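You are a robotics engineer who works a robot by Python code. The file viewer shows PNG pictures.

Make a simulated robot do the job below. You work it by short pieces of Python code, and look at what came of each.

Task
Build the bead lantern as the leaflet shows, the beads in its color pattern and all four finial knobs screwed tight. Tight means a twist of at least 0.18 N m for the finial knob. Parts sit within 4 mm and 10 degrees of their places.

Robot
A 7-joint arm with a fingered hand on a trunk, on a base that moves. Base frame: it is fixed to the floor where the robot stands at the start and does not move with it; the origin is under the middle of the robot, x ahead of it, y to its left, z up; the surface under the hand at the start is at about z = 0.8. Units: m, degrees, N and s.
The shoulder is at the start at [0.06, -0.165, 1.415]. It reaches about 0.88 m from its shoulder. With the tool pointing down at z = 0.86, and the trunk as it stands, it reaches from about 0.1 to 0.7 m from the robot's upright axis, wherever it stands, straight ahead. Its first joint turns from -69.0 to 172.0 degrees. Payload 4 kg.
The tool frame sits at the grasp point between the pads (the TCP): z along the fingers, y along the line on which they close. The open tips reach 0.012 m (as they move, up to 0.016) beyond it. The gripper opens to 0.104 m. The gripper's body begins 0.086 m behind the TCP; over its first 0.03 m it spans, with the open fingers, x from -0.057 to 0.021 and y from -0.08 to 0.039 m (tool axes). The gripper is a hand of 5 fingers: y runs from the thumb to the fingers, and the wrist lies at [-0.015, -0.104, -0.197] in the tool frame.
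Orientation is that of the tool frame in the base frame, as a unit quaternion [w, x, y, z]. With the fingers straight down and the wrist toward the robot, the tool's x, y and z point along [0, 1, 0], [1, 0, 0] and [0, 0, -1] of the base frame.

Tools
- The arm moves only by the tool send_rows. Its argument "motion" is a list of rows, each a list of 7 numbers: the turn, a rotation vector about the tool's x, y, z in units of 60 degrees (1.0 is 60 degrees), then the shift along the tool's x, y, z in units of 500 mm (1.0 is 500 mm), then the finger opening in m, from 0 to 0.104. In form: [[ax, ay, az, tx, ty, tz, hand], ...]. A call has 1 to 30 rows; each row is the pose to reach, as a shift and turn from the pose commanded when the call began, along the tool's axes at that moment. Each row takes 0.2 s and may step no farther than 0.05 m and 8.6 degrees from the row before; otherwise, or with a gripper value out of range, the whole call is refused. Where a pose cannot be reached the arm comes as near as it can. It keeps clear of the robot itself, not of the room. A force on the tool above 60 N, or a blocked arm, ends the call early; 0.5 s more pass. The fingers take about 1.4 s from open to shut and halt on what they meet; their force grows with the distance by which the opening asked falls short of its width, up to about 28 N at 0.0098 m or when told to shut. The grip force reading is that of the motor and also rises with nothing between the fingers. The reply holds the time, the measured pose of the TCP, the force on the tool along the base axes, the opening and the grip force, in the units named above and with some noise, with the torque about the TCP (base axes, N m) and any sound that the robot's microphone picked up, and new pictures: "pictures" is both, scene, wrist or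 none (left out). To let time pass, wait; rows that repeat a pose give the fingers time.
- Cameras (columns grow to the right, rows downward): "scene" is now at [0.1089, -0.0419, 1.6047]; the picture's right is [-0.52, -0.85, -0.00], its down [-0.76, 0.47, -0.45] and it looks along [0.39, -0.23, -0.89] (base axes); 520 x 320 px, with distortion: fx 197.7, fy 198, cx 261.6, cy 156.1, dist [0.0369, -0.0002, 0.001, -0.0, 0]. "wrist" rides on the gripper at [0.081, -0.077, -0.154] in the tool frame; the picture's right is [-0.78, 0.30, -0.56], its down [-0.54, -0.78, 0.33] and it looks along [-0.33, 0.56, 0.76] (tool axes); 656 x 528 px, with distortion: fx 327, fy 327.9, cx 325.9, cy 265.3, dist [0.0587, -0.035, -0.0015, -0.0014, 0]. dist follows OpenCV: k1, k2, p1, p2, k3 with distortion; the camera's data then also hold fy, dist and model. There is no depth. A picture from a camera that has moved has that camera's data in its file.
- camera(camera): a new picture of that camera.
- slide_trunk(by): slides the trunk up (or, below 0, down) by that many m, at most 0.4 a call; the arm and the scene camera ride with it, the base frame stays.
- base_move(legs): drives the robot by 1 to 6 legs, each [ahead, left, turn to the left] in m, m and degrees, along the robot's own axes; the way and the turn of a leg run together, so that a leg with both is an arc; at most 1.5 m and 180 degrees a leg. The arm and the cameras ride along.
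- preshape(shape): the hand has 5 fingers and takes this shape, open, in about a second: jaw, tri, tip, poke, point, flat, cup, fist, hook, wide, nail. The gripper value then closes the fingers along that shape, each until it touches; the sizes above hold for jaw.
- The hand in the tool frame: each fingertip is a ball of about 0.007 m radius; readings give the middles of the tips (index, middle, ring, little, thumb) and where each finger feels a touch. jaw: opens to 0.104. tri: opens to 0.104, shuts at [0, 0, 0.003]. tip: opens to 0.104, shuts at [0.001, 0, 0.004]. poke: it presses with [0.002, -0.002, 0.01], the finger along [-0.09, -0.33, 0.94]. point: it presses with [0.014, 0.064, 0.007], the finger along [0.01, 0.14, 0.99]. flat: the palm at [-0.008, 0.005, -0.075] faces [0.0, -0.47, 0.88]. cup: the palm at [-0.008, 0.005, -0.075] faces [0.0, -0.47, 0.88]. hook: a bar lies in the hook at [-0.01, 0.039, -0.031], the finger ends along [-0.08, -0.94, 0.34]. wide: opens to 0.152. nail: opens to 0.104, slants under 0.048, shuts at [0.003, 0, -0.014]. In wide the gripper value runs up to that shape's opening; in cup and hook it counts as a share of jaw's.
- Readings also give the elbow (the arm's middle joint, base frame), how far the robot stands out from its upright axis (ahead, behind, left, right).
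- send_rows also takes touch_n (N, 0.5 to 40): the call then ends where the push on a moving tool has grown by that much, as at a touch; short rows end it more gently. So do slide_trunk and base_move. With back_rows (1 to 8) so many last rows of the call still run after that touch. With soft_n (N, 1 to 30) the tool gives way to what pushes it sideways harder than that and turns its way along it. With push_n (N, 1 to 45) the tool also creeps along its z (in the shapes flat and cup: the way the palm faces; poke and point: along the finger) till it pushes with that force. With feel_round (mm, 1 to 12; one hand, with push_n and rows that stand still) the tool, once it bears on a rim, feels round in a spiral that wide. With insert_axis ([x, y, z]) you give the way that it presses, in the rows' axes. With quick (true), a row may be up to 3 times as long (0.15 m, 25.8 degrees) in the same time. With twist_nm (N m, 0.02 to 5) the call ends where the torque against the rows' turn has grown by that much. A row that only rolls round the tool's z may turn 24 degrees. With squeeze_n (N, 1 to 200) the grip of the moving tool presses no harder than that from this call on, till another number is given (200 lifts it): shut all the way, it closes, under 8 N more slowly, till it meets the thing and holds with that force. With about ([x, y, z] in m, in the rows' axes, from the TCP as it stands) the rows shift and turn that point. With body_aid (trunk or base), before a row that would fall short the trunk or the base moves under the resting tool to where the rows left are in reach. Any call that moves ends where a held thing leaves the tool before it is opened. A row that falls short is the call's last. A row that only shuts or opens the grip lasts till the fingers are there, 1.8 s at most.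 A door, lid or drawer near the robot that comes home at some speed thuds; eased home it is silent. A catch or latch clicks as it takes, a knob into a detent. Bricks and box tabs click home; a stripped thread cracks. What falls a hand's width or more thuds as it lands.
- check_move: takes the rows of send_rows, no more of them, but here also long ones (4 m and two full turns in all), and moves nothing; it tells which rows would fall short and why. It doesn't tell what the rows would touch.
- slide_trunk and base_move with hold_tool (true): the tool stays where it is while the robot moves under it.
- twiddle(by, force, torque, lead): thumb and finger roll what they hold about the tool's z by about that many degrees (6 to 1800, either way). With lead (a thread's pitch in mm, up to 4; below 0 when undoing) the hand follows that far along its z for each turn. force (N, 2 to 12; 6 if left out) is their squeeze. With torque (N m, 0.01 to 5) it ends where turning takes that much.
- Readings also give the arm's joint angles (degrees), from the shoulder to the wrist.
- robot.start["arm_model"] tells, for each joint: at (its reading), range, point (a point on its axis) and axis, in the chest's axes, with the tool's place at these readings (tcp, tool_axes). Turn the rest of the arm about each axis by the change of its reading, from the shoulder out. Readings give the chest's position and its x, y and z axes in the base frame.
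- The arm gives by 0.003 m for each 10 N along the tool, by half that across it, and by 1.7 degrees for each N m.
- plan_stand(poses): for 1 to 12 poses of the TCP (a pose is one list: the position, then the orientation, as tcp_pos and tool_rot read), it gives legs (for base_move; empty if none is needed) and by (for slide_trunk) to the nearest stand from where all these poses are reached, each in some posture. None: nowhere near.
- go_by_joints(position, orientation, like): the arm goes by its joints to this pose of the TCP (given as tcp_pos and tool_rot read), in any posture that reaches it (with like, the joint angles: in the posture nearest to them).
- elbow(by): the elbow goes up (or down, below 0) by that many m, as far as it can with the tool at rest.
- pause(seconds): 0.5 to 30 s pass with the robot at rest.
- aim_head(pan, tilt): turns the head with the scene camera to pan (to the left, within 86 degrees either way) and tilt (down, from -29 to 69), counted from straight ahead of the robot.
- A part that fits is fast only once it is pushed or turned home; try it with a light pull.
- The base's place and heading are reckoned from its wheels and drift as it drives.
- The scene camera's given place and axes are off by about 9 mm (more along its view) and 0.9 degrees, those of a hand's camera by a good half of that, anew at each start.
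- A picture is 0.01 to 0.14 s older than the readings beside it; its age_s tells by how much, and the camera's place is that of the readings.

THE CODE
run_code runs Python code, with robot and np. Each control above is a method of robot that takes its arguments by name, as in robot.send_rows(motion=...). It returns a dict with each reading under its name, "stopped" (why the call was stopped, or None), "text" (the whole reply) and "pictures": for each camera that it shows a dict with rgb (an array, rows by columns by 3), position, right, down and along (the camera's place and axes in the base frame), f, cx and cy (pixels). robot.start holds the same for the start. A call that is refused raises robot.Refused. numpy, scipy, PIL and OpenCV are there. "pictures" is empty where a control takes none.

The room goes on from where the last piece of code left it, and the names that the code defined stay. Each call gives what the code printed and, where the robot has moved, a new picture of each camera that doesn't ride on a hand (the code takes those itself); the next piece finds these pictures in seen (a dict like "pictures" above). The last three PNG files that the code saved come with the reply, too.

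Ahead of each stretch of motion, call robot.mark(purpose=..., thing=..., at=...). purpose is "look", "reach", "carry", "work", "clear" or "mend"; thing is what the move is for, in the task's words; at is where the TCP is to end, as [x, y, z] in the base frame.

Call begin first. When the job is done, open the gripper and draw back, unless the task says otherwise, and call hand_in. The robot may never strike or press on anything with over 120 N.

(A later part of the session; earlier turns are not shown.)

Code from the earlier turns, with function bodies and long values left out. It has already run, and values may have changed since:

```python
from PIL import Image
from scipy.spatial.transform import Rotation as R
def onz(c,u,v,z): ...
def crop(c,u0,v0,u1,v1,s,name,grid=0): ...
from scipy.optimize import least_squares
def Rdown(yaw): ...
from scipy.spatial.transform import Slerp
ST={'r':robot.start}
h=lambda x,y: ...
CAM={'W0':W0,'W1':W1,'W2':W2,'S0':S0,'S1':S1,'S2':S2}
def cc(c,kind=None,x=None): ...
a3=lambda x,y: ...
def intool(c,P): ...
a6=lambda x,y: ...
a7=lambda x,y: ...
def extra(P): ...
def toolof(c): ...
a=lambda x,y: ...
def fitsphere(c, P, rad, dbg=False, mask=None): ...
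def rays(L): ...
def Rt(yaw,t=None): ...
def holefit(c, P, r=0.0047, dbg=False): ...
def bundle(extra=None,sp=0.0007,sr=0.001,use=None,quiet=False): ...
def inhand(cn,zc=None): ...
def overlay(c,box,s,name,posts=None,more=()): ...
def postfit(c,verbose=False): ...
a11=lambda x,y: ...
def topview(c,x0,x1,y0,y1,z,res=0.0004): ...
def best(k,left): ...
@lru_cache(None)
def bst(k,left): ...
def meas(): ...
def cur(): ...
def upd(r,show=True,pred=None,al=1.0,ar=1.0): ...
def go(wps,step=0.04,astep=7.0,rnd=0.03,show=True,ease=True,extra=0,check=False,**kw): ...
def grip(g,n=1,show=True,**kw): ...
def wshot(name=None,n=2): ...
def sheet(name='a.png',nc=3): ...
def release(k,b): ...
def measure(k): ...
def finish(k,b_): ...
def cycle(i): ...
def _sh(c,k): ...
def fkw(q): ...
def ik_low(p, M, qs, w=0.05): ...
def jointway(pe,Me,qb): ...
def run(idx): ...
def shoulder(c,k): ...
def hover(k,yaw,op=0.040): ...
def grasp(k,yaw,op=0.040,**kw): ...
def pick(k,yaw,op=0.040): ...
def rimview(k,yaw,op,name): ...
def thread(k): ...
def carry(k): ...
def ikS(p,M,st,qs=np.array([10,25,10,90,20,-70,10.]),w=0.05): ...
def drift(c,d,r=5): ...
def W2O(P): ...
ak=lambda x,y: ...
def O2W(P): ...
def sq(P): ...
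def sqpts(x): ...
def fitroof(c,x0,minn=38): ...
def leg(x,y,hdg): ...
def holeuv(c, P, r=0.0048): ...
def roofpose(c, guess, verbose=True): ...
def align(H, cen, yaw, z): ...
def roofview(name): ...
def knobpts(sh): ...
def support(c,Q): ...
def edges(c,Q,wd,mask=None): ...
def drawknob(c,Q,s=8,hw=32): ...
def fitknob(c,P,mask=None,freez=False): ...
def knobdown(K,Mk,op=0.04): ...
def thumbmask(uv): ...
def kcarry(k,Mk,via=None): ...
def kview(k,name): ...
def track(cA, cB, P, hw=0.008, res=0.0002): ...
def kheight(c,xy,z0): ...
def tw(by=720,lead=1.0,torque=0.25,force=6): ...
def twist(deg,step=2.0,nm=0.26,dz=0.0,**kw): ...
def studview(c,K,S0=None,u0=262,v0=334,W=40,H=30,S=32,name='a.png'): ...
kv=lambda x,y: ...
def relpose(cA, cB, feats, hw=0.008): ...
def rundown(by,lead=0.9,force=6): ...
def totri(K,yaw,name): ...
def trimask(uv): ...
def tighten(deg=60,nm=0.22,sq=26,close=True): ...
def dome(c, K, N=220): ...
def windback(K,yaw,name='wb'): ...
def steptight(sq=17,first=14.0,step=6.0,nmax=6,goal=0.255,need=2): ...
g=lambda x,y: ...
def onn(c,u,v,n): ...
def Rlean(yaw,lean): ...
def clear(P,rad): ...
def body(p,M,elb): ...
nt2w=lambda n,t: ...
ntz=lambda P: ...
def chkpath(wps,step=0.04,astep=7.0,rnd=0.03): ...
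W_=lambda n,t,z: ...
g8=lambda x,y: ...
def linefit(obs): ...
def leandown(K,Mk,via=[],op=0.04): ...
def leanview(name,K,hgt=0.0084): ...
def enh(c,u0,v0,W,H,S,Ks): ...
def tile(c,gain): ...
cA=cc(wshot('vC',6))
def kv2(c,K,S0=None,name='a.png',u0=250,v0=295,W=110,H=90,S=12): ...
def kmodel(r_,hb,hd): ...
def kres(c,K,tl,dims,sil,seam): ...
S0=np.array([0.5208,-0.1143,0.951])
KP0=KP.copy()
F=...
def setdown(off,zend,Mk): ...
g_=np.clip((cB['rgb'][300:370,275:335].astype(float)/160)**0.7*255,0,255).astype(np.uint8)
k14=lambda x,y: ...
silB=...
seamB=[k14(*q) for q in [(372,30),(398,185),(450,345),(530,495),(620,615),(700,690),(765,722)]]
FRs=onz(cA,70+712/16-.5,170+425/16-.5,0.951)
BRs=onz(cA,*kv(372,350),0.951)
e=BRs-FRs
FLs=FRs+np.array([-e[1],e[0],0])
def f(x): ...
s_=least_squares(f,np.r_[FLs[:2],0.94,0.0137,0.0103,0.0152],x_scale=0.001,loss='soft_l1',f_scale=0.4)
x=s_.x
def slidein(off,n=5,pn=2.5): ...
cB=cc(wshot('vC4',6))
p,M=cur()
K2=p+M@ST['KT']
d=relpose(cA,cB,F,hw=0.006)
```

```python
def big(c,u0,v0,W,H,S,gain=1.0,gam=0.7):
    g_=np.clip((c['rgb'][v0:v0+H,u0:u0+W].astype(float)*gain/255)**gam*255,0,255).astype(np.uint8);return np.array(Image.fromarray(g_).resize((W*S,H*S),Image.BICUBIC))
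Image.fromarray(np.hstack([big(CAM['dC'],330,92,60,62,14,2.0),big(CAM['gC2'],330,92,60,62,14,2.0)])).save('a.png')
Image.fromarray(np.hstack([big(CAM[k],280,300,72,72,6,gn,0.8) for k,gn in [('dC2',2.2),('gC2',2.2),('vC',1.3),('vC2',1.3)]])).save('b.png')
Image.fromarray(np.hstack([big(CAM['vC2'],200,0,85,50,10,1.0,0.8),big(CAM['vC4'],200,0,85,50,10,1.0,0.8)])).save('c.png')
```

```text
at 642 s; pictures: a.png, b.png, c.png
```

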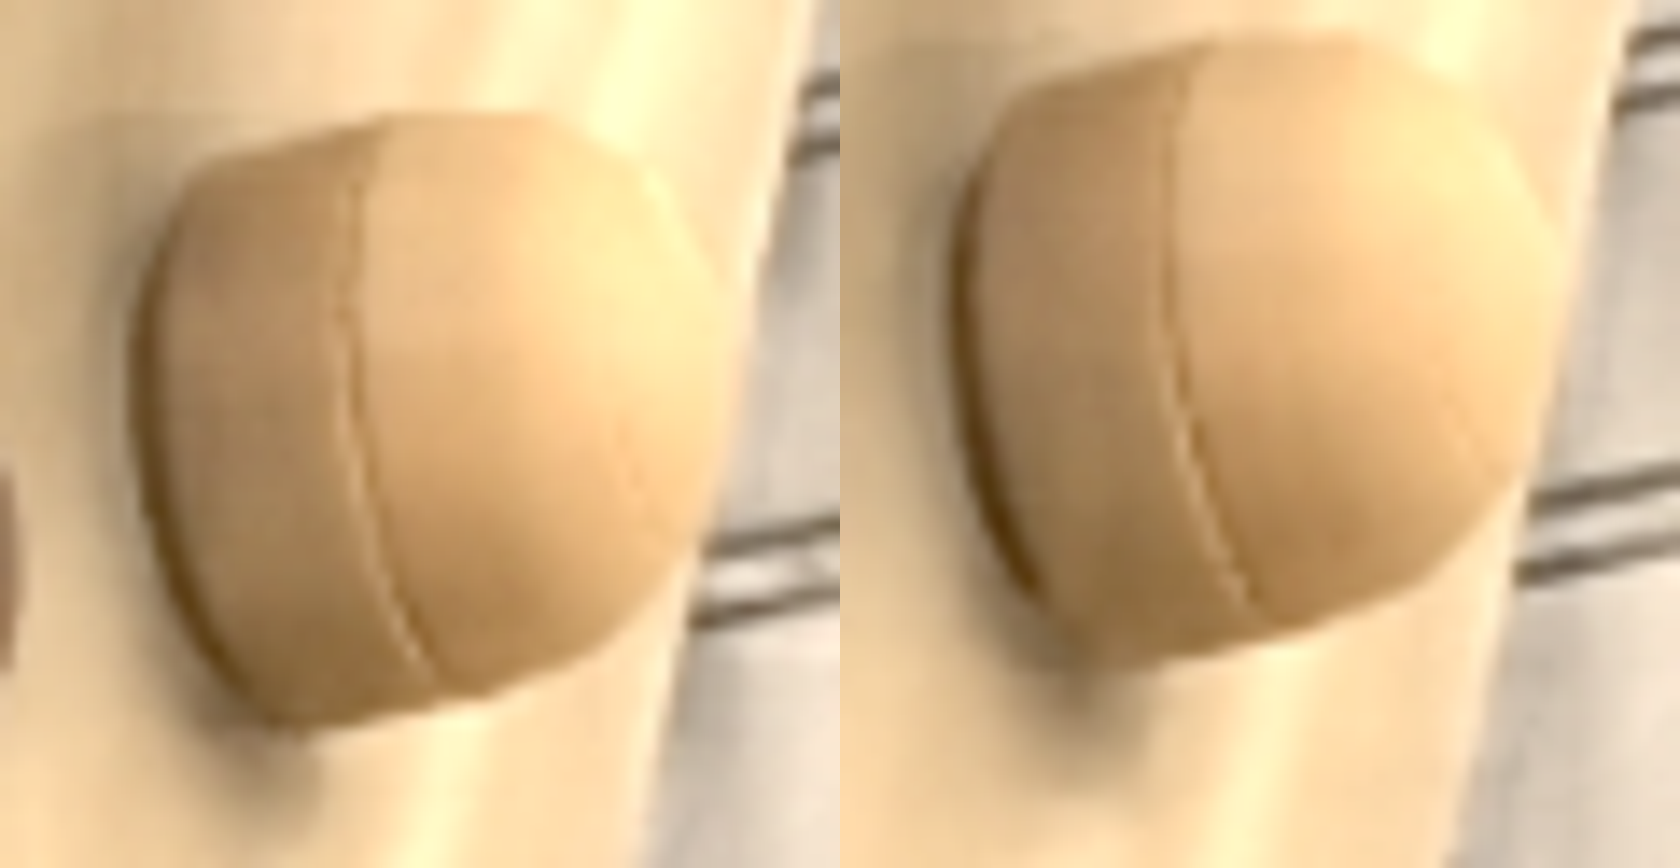

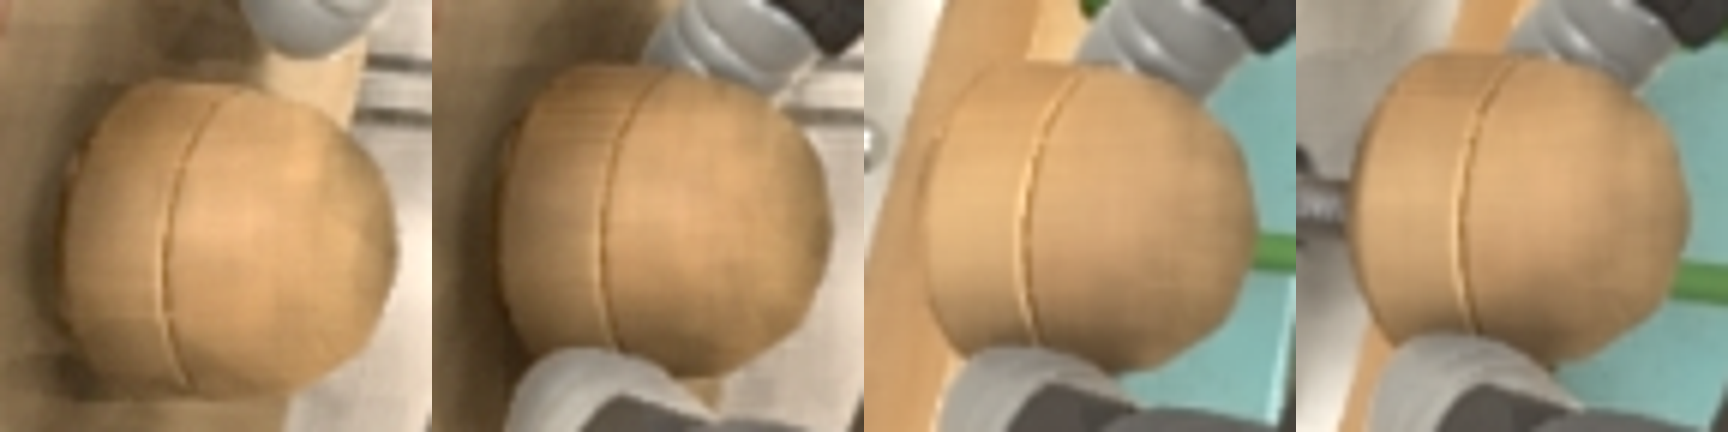

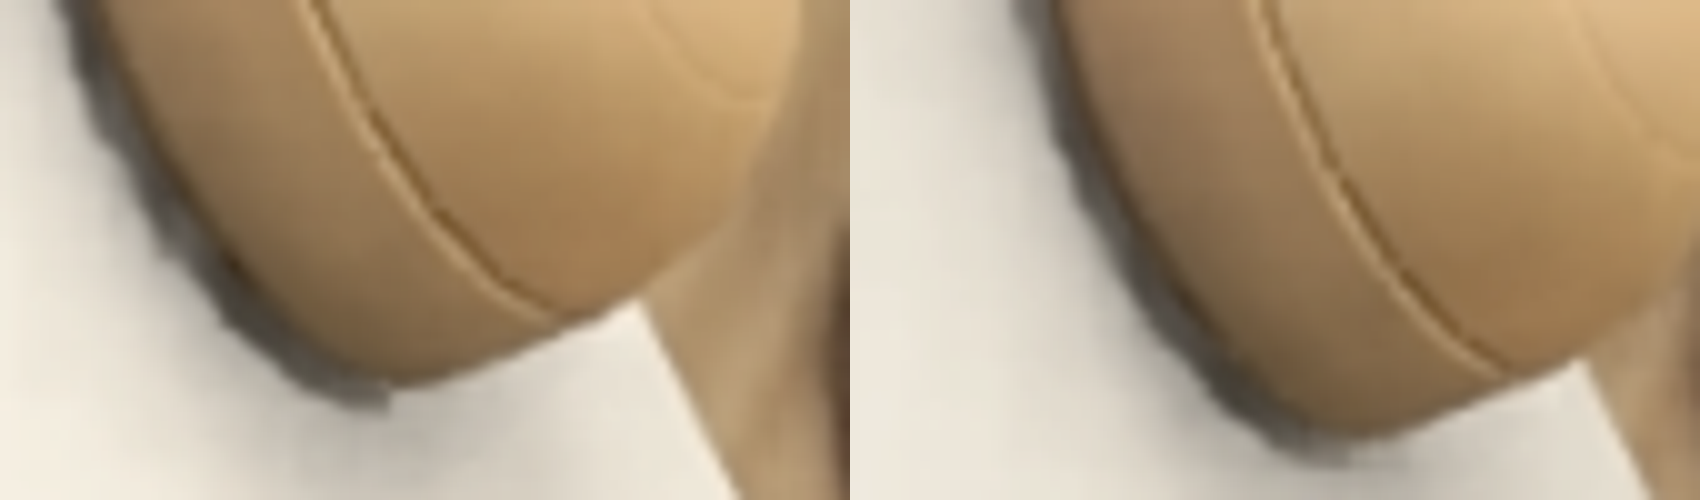

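```python
r=slidein(np.array([0.0030,0.0003,0]),n=7,pn=3.0)
cB=cc(wshot('vC5',6));p,M=cur();K2=p+M@ST['KT']
d=relpose(cA,cB,F,hw=0.006);print('stud - knob',(S0+d-K2)*1000)
kv2(cB,K2,S0+d)
```

```text
t 644.0 p [ 0.5206 -0.1158  0.9646] dp [-1.4  0.2  0.6] dr [-0.05  0.04 -0.02] F [-1.1, -0.3, 3.1] w 0.0256 gf 7.7 stop None q [ 56  -1 -74  89  12 -84  19]
[ 0.442 -0.061  0.94 ] [-0.6 -0. ] 0.99
[ 0.512 -0.085  0.94 ] [-0.  -0.4] 0.97
[0.468 0.009 0.94 ] [-0.4  0.1] 0.98
[ 0.412 -0.074  0.94 ] [-0.8 -0. ] 0.98
[ 0.533 -0.139  0.94 ] [-0.6 -0.2] 0.94
[ 0.536 -0.199  0.808] [-0.4 -0.4] 0.99
shift [-0.9517 -0.2542  0.3546] turn [ 0.0188 -0.1384 -0.1064] res [-0.11  0.   -0.3  -0.52  0.02 -0.05  0.12  0.08  0.21  0.26 -0.06 -0.03]
stud - knob [ 0.7669  0.8428 -1.6716]
at 644 s; pictures: scene, a.png
```

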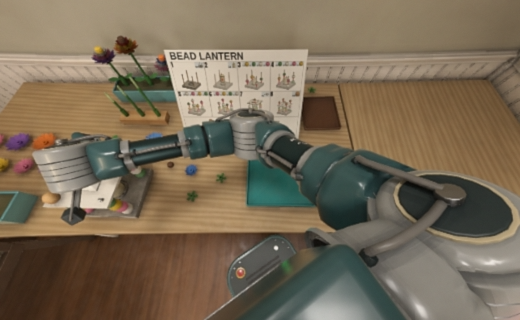

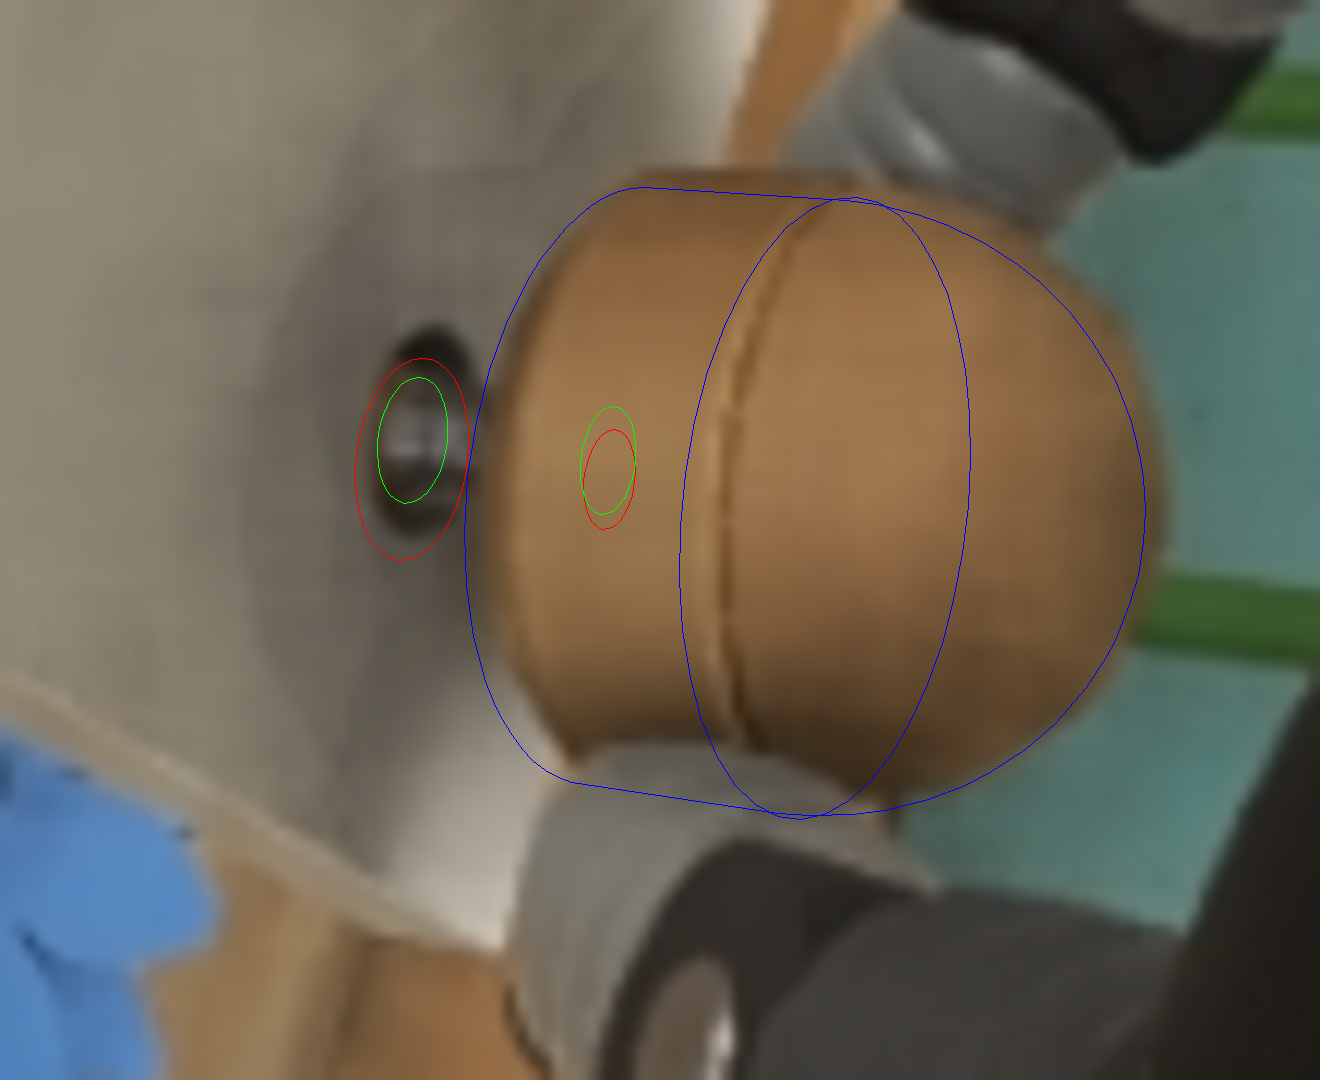

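```python
sil=[(650,170),(590,225),(545,300),(518,400),(508,500),(513,600),(535,690),(575,762),(720,170),(800,172),(900,183),(980,210),(1050,250),(1115,315),(1150,410),(1168,500),(1155,590),(1120,665),(1070,720),(990,772),(900,802)]
seam=[(812,200),(775,280),(745,370),(730,470),(726,570),(732,670),(745,745)]
SIL=[np.array(kv(*q)) for q in sil];SEAM=[np.array(kv(*q)) for q in seam];p,M=cur();St=S0+d
def kfit(c,SIL,SEAM,St,hc=0.0026,x0=None):
    def f(x):
        up=R.from_rotvec([x[2],x[3],0]).apply([0,0,1]);B=np.r_[x[:2],St[2]-(up[:2]@(x[:2]-St[:2]))/up[2]]
        return np.r_[kres(c,B+up*hc,x[2:4],x[4]*np.array([1,0.754,1.09]),SIL,SEAM),x[2:4]/0.5]
    s_=least_squares(f,np.r_[St[:2],0,0,0.0137],x_scale=0.001,loss='soft_l1',f_scale=0.4);x=s_.x
    print(hc,'stud-hole',((St[:2]-x[:2])*1000).round(1),'tilt',np.degrees(x[2:4]).round(1),'r',(x[4]*1000).round(2),'rms',np.sqrt(np.mean(s_.fun[:-2]**2)).round(2));return x
for hc in (0.002,0.0026,0.0032): x=kfit(cB,SIL,SEAM,St,hc)
for nm in ('vC3','vC4','vC5'): print(nm,CAM[nm]['tool'][0])
print(ST['r']['fingertips'],ST['r'].get('touch'))
```

```text
0.002 stud-hole [0.5 0. ] tilt [-0.1  6.1] r 13.91 rms 0.34
0.0026 stud-hole [1.8 0. ] tilt [-0.1  6.1] r 13.81 rms 0.34
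0.0032 stud-hole [ 3.1 -0. ] tilt [-0.1  6.1] r 13.7 rms 0.34
vC3 [ 0.52   -0.1153  0.9644]
vC4 [ 0.519  -0.1163  0.964 ]
vC5 [ 0.5206 -0.1158  0.9646]
[[0.0012, 0.0167, 0.0041], [-0.0096, -0.0031, -0.0581], [-0.0251, -0.0037, -0.0661], [-0.0369, -0.0052, -0.0706], [0.0016, -0.0188, 0.0019]] [[0.0019, 0.0125, 0.0027], None, None, None, [0.0019, -0.0141, 0.0009]]
at 644 s; pictures: none, as the robot has not moved
```

```python
x=kfit(cB,SIL,SEAM,St,0.0026);Hh=np.r_[x[:2],St[2]];p,M=cur();ST['HT']=M.T@(Hh-p)
Rt=R.from_euler('y',-5.5,degrees=True).as_matrix();MB2=Rt@M;tg=Hh+[0.0024,0,0.002]-MB2@ST['HT']
go([(p+[0,0,0.003],M,0),(tg,MB2,0)],step=0.004,astep=3,rnd=0.001)
cB=cc(wshot('vC6',6));p,M=cur();H2=p+M@ST['HT']
d=relpose(cA,cB,F,hw=0.006);print('stud - hole',(S0+d-H2)*1000)
kv2(cB,H2+[0,0,0.0026],S0+d)
```

```text
0.0026 stud-hole [1.8 0. ] tilt [-0.1  6.1] r 13.81 rms 0.34
t 645.3 p [ 0.5222 -0.1157  0.9664] dp [ 1.3  0.1 -1. ] dr [ 0.03 -0.34  0.01] F [0.0, 0.5, -1.0] w 0.0258 gf 8.4 stop None q [ 56  -1 -77  90   6 -84  21]
[ 0.442 -0.061  0.94 ] [0.2 0.8] 0.96
[ 0.512 -0.085  0.94 ] [2.4 0.2] 0.93
[0.468 0.009 0.94 ] [1.2 2.7] 0.95
[ 0.412 -0.074  0.94 ] [-0.6  0.6] 0.91
[ 0.533 -0.139  0.94 ] [ 5. -4.] 0.81
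[ 0.536 -0.199  0.808] [-0.6 -0.4] 0.96
shift [-2.2507 -0.609   2.4505] turn [ 0.1401 -0.106  -0.1216] res [ 0.14 -0.11 -0.24  0.07  0.22 -0.13 -0.04  0.16 -1.51 -4.12  0.2   1.03]
stud - hole [-2.381  -0.3539  0.4581]
at 645 s; pictures: scene, a.png
```

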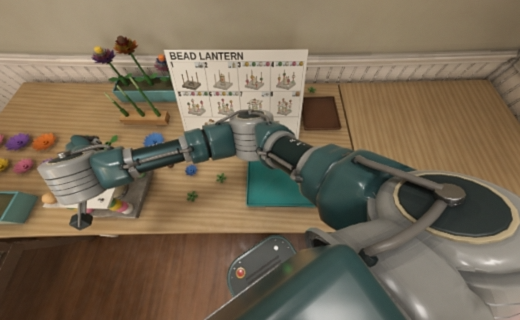

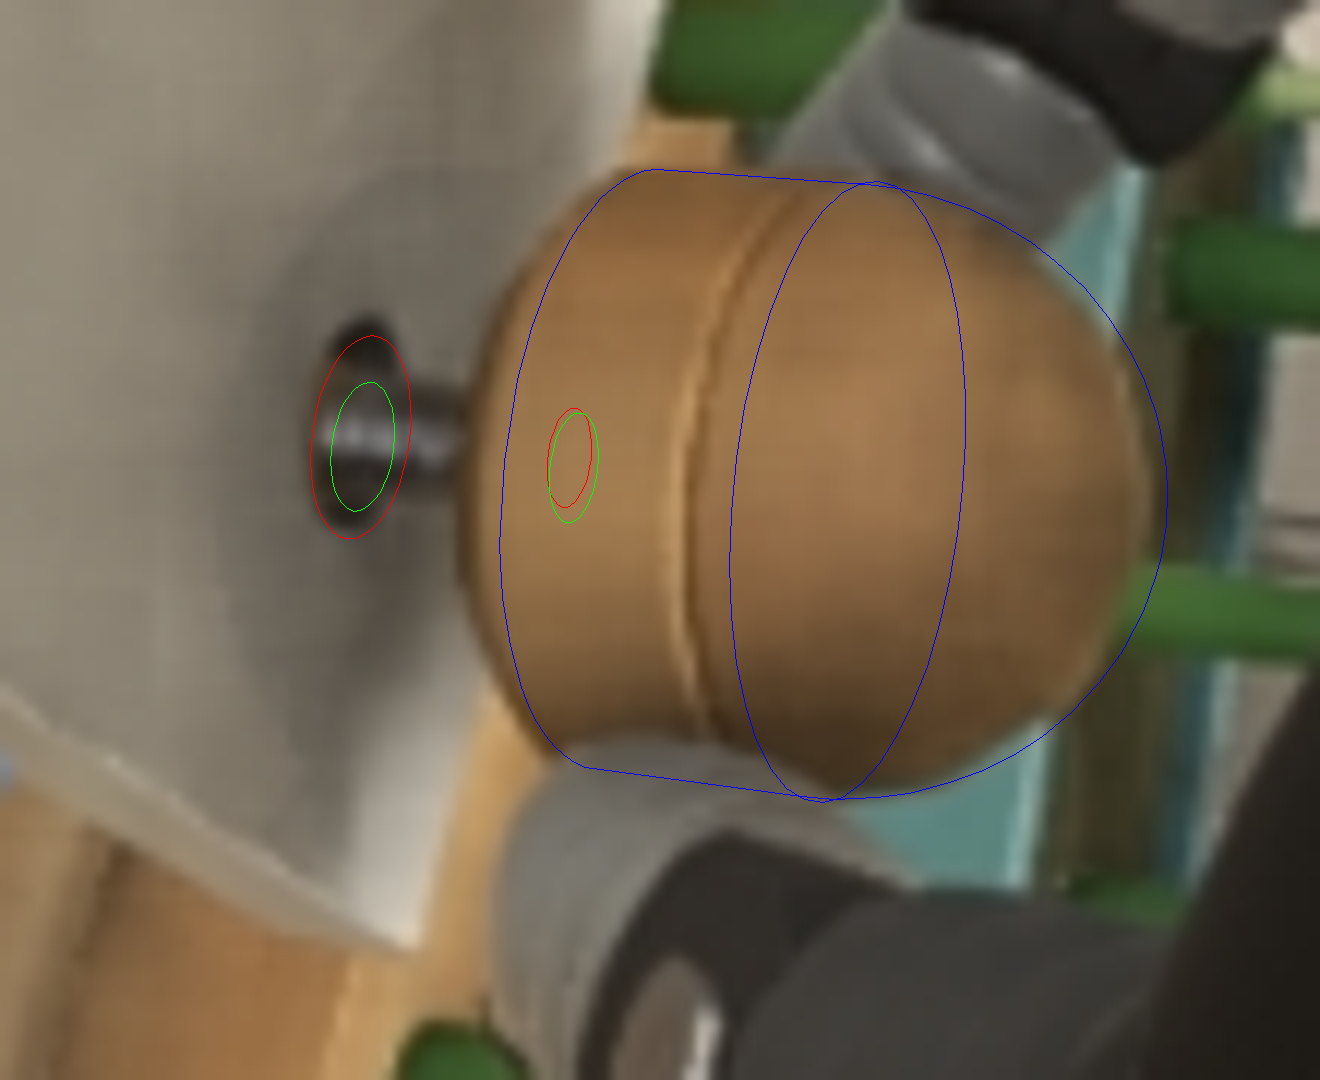

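```python
sil=[(620,168),(555,230),(505,320),(480,420),(473,520),(485,620),(520,710),(555,755),(700,168),(780,172),(900,193),(980,228),(1050,275),(1110,345),(1140,430),(1153,505),(1135,590),(1100,665),(1045,720),(970,770),(880,795)]
seam=[(795,195),(745,260),(712,340),(695,440),(690,550),(696,660),(710,735)]
SIL=[np.array(kv(*q)) for q in sil];SEAM=[np.array(kv(*q)) for q in seam];p,M=cur()
F2=[F[i] for i in (0,1,2,3,5)]+[onz(cA,*h(300,630),0.835),onz(cA,*h(633,233),0.812)]
d=relpose(cA,cB,F2,hw=0.006);St=S0+d
def kfit2(c,SIL,SEAM,St,r_):
    def f(x): return np.r_[kres(c,x[:3],x[3:5],r_*np.array([1,0.754,1.09]),SIL,SEAM),x[3:5]/0.5]
    s_=least_squares(f,np.r_[St+[0,0,0.005],0,0],x_scale=0.001,loss='soft_l1',f_scale=0.4);x=s_.x;Hh=x[:3]-0.0026*R.from_rotvec([x[3],x[4],0]).apply([0,0,1]);p,M=c['tool']
    print(r_,'stud-hole',((St-Hh)*1000).round(1),'tilt',np.degrees(x[3:5]).round(1),'hole in tool',(M.T@(Hh-p)*1000).round(1),'rms',np.sqrt(np.mean(s_.fun[:-2]**2)).round(2));return Hh,x
for r_ in (0.0137,0.0138,0.0139): kfit2(cB,SIL,SEAM,St,r_)
print('contact hole in tool',ST['HT']*1000,ST['r']['ft_force'])
Image.fromarray(cB['rgb']).resize((1312,1056),Image.BICUBIC).save('b.png')
```

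```text
[ 0.442 -0.061  0.94 ] [0.2 0.8] 0.96
[ 0.512 -0.085  0.94 ] [2.4 0.2] 0.93
[0.468 0.009 0.94 ] [1.2 2.7] 0.95
[ 0.412 -0.074  0.94 ] [-0.6  0.6] 0.91
[ 0.536 -0.199  0.808] [-0.6 -0.4] 0.96
[ 0.515 -0.116  0.835] [-0.6 -0.6] 0.96
[0.758 0.216 0.812] [-0.4  4. ] 0.17
shift [-2.0867 -0.5154  2.1626] turn [ 0.1514 -0.0279 -0.0948] res [ 0.01 -0.12 -0.54 -0.08 -0.01 -0.08  0.04  0.2  -0.09  0.74  0.58 -0.52  0.    0.  ]
0.0137 stud-hole [-1.2 -0.3  0.2] tilt [ 0.1 -3. ] hole in tool [10.2 -0.5  9.2] rms 0.33
0.0138 stud-hole [-2.5 -0.3  0.8] tilt [ 0.1 -3. ] hole in tool [ 9.6 -0.  10.4] rms 0.33
0.0139 stud-hole [-3.7 -0.3  1.4] tilt [ 0.1 -3. ] hole in tool [ 9.1  0.5 11.5] rms 0.33
contact hole in tool [ 9.414  -0.1515  9.748 ] [0.0, 0.5, -1.0]
at 645 s; pictures: b.png
```

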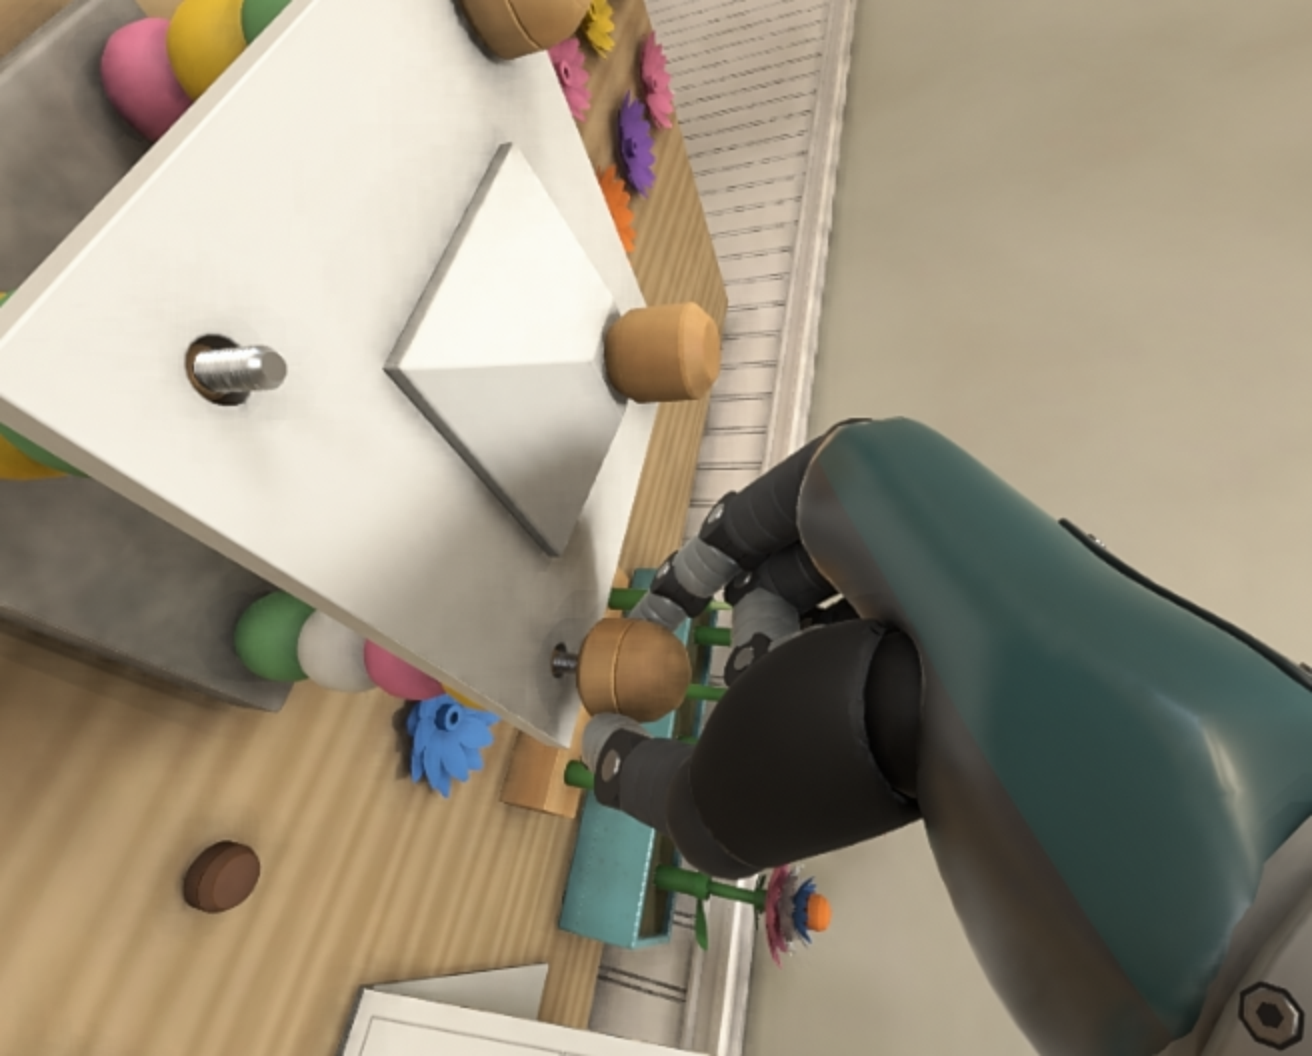

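```python
p,M=cur();r=setdown(np.array([-0.0005,-0.0003,0]),p[2]-0.011,MB2)
cB=cc(wshot('vC7',6));p,M=cur();H2=p+M@ST['HT']
d=relpose(cA,cB,F2[:6],hw=0.006);print('stud - hole',(S0+d-H2)*1000)
kv2(cB,H2+[0,0,0.0026],S0+d)
```

```text
t 647.5 p [ 0.5234 -0.1161  0.9563] dp [ 1.7 -0.1  0.9] dr [ 0.14 -0.26  0.01] F [1.3, -0.5, -1.3] w 0.0255 gf 8.2 stop stopped in row 9: the force on the tool changed by as much as was aske q [ 56  -1 -77  90   5 -83  21]
[ 0.442 -0.061  0.94 ] [-0.8 -0.2] 0.93
[ 0.512 -0.085  0.94 ] [ 0.6 -0.6] 0.9
[0.468 0.009 0.94 ] [0.6 1.5] 0.93
[ 0.412 -0.074  0.94 ] [-1.  -0.2] 0.91
[ 0.536 -0.199  0.808] [-1.6 -0. ] 0.98
[ 0.515 -0.116  0.835] [-0.6 -0.4] 0.96
shift [-1.8339 -0.9481  0.9326] turn [ 0.3491 -0.0977 -0.1086] res [ 0.59 -0.03 -0.22 -0.23  0.    0.06 -0.12  0.08  0.25  0.3  -0.27 -0.28]
stud - hole [-3.1381 -0.3212  9.0485]
at 648 s; pictures: scene, a.png
```

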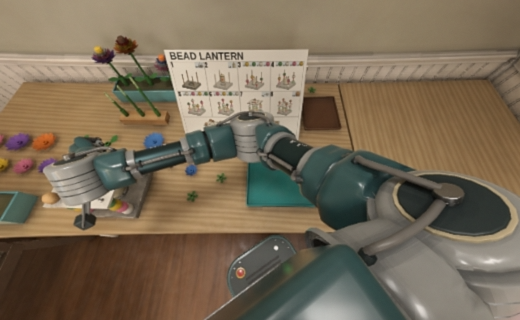

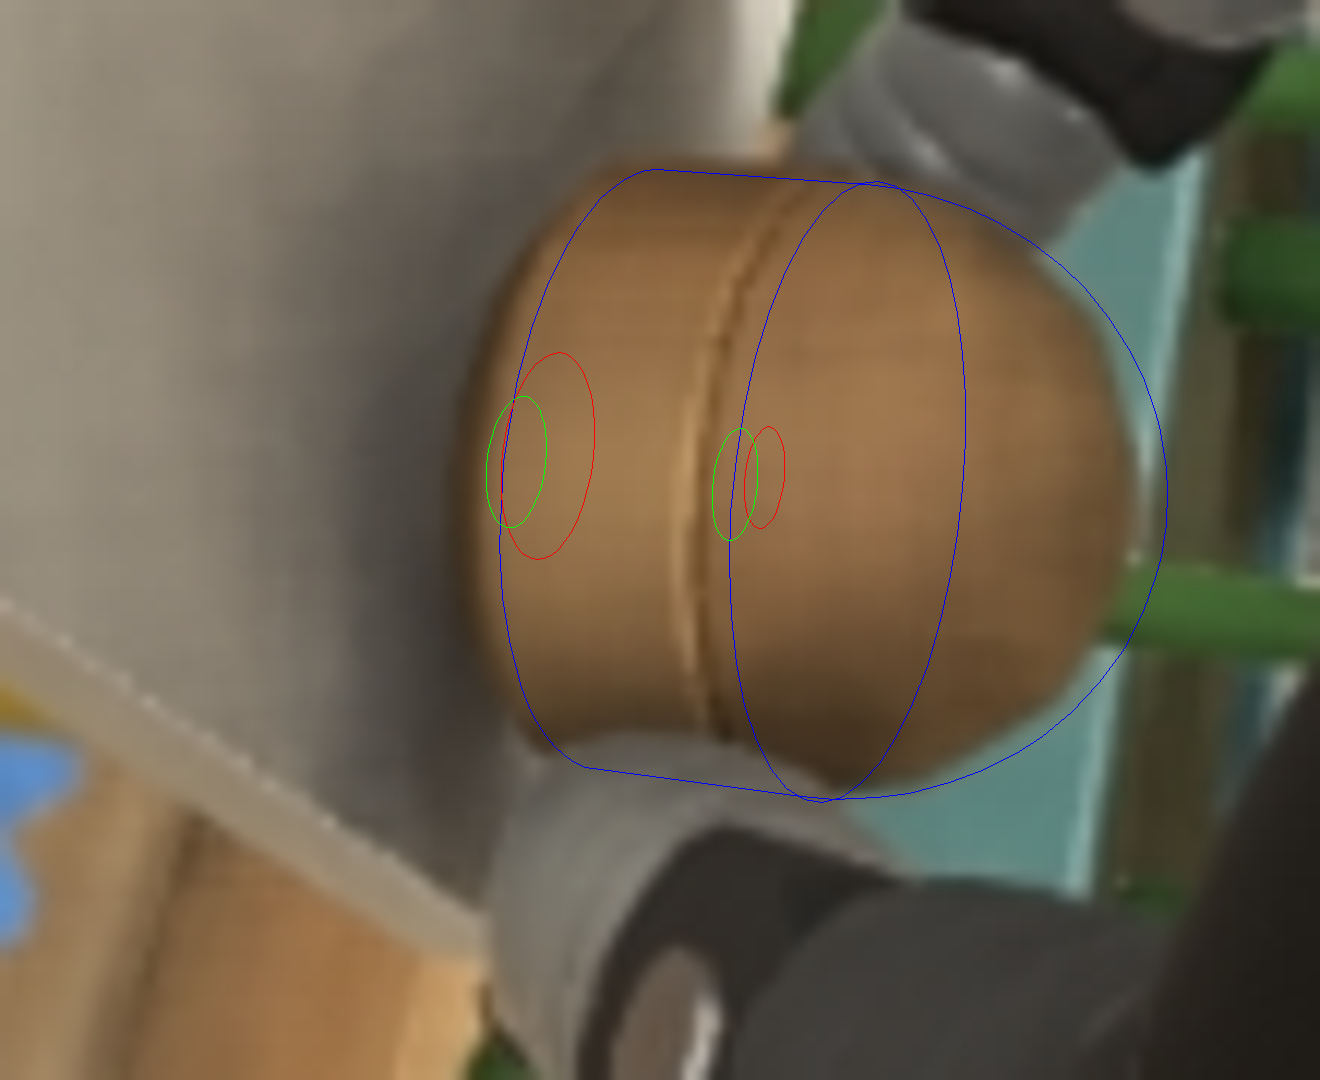

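```python
KP=KP0
St=S0+d;Mv=Rdown(62);Kc=np.r_[St[:2],0.9445];tg=Kc+[0,0,0.0117]-Mv@[0.0002,-0.0008,0]
robot.mark(purpose='reach',thing='finial knob',at=[float(v) for v in tg])
r=grip(0.038)
go([(tg+[0,0,0.002],Slerp([0,1],R.from_matrix([MB2,Mv]))(0.5).as_matrix(),0.038),(tg,Mv,0.038)],astep=7,rnd=0.001,check=True)
print(ST['r']["joints allow a turn about the tool's z of"])
def vview(name,K,mask=thumbmask):
    c=cc(wshot(name,4));K2,n,m=fitknob(c,K,mask);K3,n3,m3=fitknob(c,K2,mask,freez=True)
    print('knob',K2,'in tool',np.round(intool(c,K2)*1000,1),n,m,'| free z',np.round(intool(c,K3)*1000,1),n3,m3)
    Image.fromarray(drawknob(c,KP+K2,s=10,hw=50)).save('a.png');return c,K2,K3
cV,K2,K3=vview('vC8',Kc)
Image.fromarray(cV['rgb']).resize((1312,1056),Image.BICUBIC).save('b.png')
```

```text
t 649.2 p [ 0.5232 -0.1161  0.9566] dp [-0.7 -0.   0.7] dr [-0.01 -0.15  0.06] F [0.3, 0.6, -0.5] w 0.0397 gf 0.0 stop None q [ 56  -1 -77  90   5 -83  21]
t 651.1 p [ 0.5195 -0.115   0.9563] dp [-0.1 -0.9  0.3] dr [-0.2   0.01  0.12] F [0.1, 0.1, 0.2] w 0.0395 gf 0.0 stop None q [ 52   3 -57  86  37 -74  14]
[90.0, -90.0]
knob [ 0.5199 -0.1144  0.9445] in tool [-0.1  0.7 11.8] 29 36 | free z [-1.   1.5 13.7] 36 37
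at 651 s; pictures: scene, a.png, b.png
```

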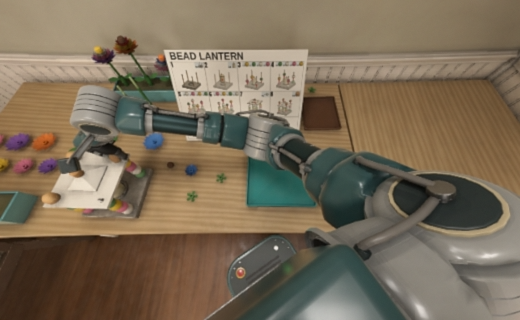

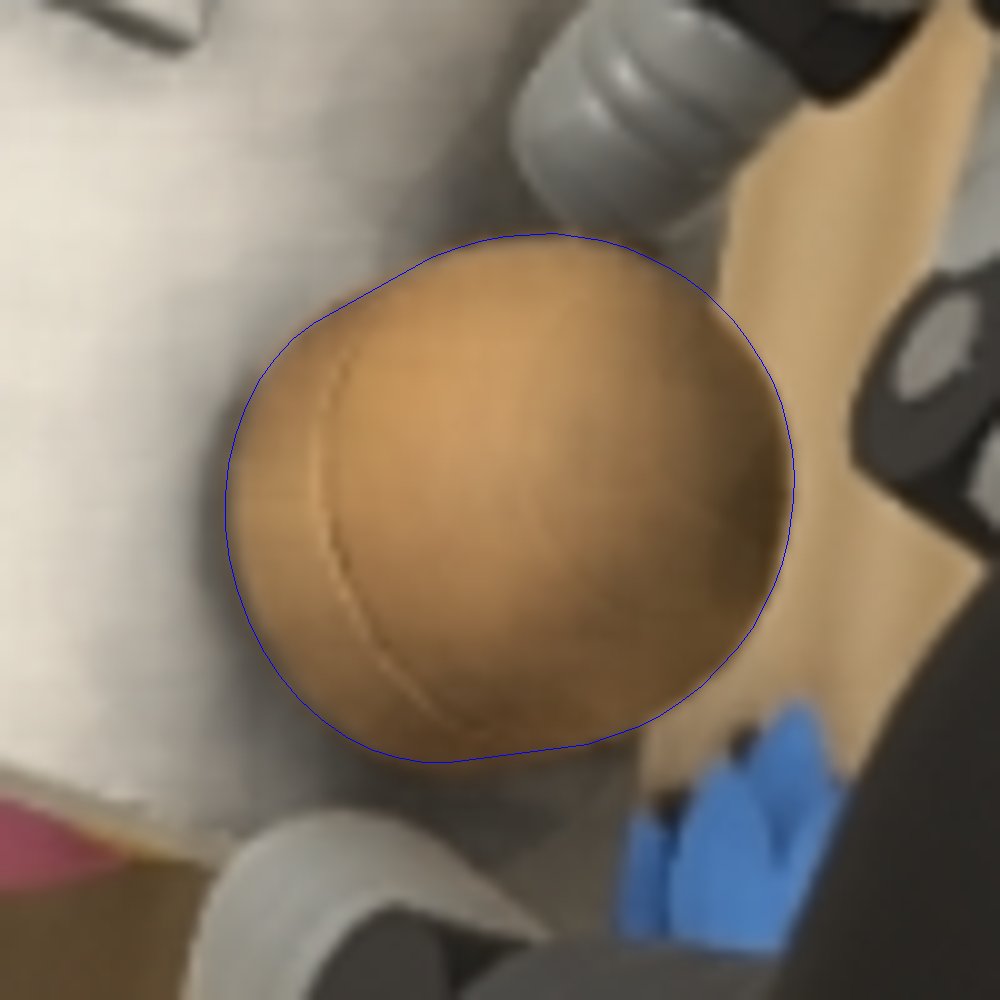

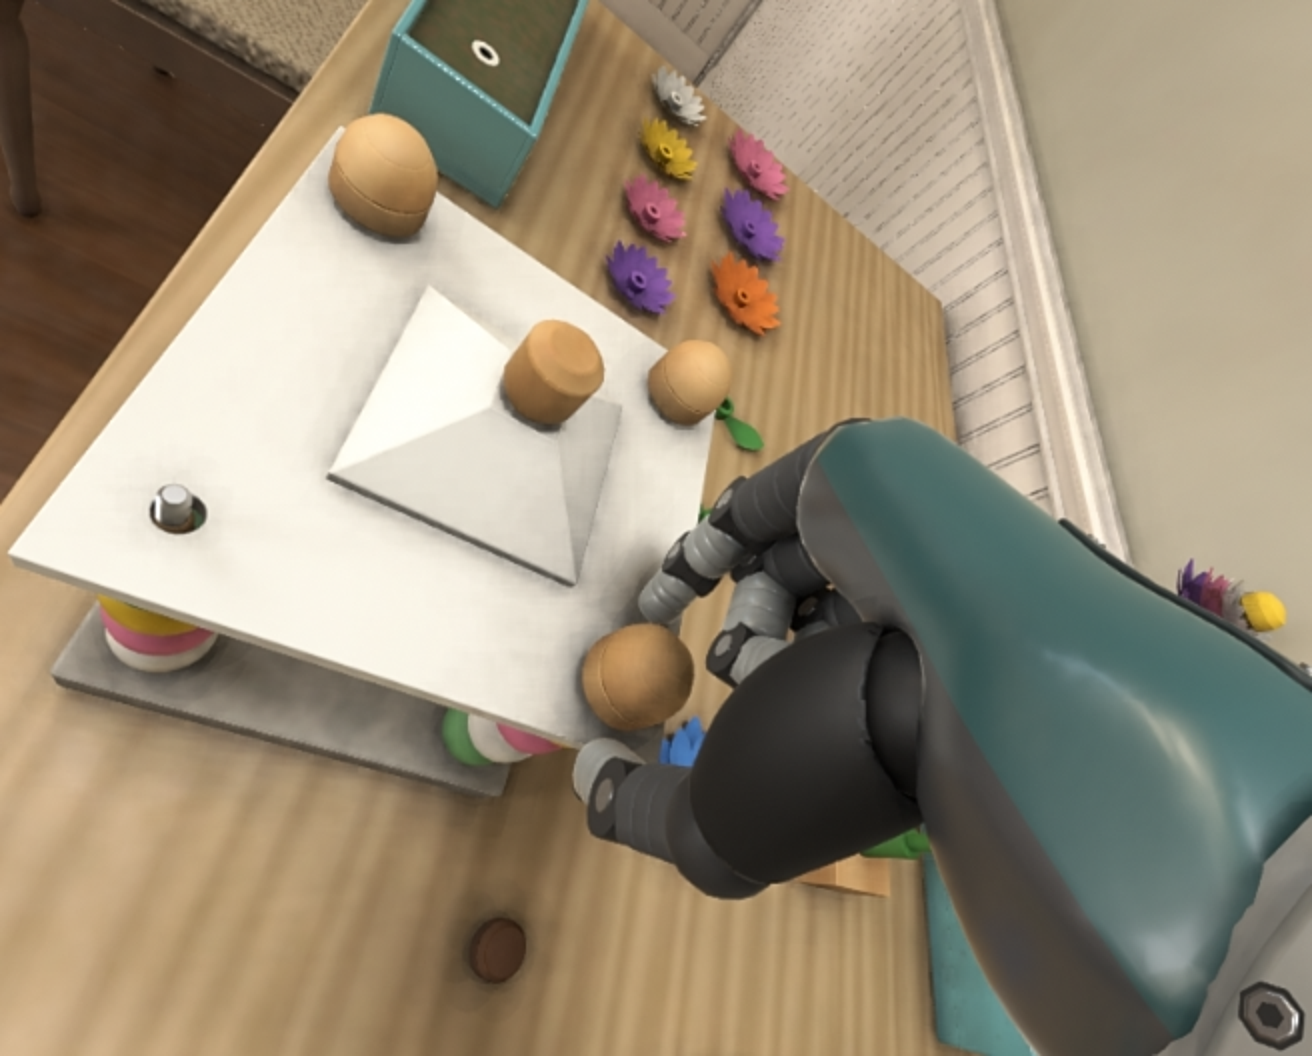

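```python
p,M=cur();tg=p+M@[-0.0003,0.0015,0]+[0,0,-0.0005]
robot.mark(purpose='work',thing='finial knob',at=[float(tg[0]),float(tg[1]),0.953])
go([(tg,Mv,0.038)],step=0.004)
r=tw(by=1260,lead=0.9,torque=0.06,force=8)
p,M=cur();cV,K2,K3=vview('vC9',np.r_[p[:2],0.9408])
Image.fromarray(cV['rgb']).resize((1312,1056),Image.BICUBIC).save('b.png')
```

```text
t 651.6 p [ 0.5204 -0.1139  0.956 ] dp [-0.2 -0.4  0.6] dr [-0.21 -0.09  0.15] F [0.2, -0.3, -0.1] w 0.0395 gf 0.1 stop None q [ 52   3 -57  85  37 -74  14]
t 697.9 p [ 0.5201 -0.1135  0.9542] dp [-0.3  0.4 -1.8] dr [-0.19 -0.12  0.19] F [0.5, -0.2, -0.3] w 0.031 gf 0.0 stop the twist at the wrist rose to the torque asked for q [ 52   3 -57  85  36 -74  14]
head pan, tilt: [-31.6, 63.0]
fingers rolled: 976.0
strokes: 22
stopped: the twist at the wrist rose to the torque asked for | moment [-0.03, 0.0, 0.03]
knob [ 0.52   -0.1143  0.9408] in tool [-0.3 -0.8 13.4] 27 35 | free z [-1.  -0.3 14.9] 33 35
at 698 s; pictures: scene, a.png, b.png
```

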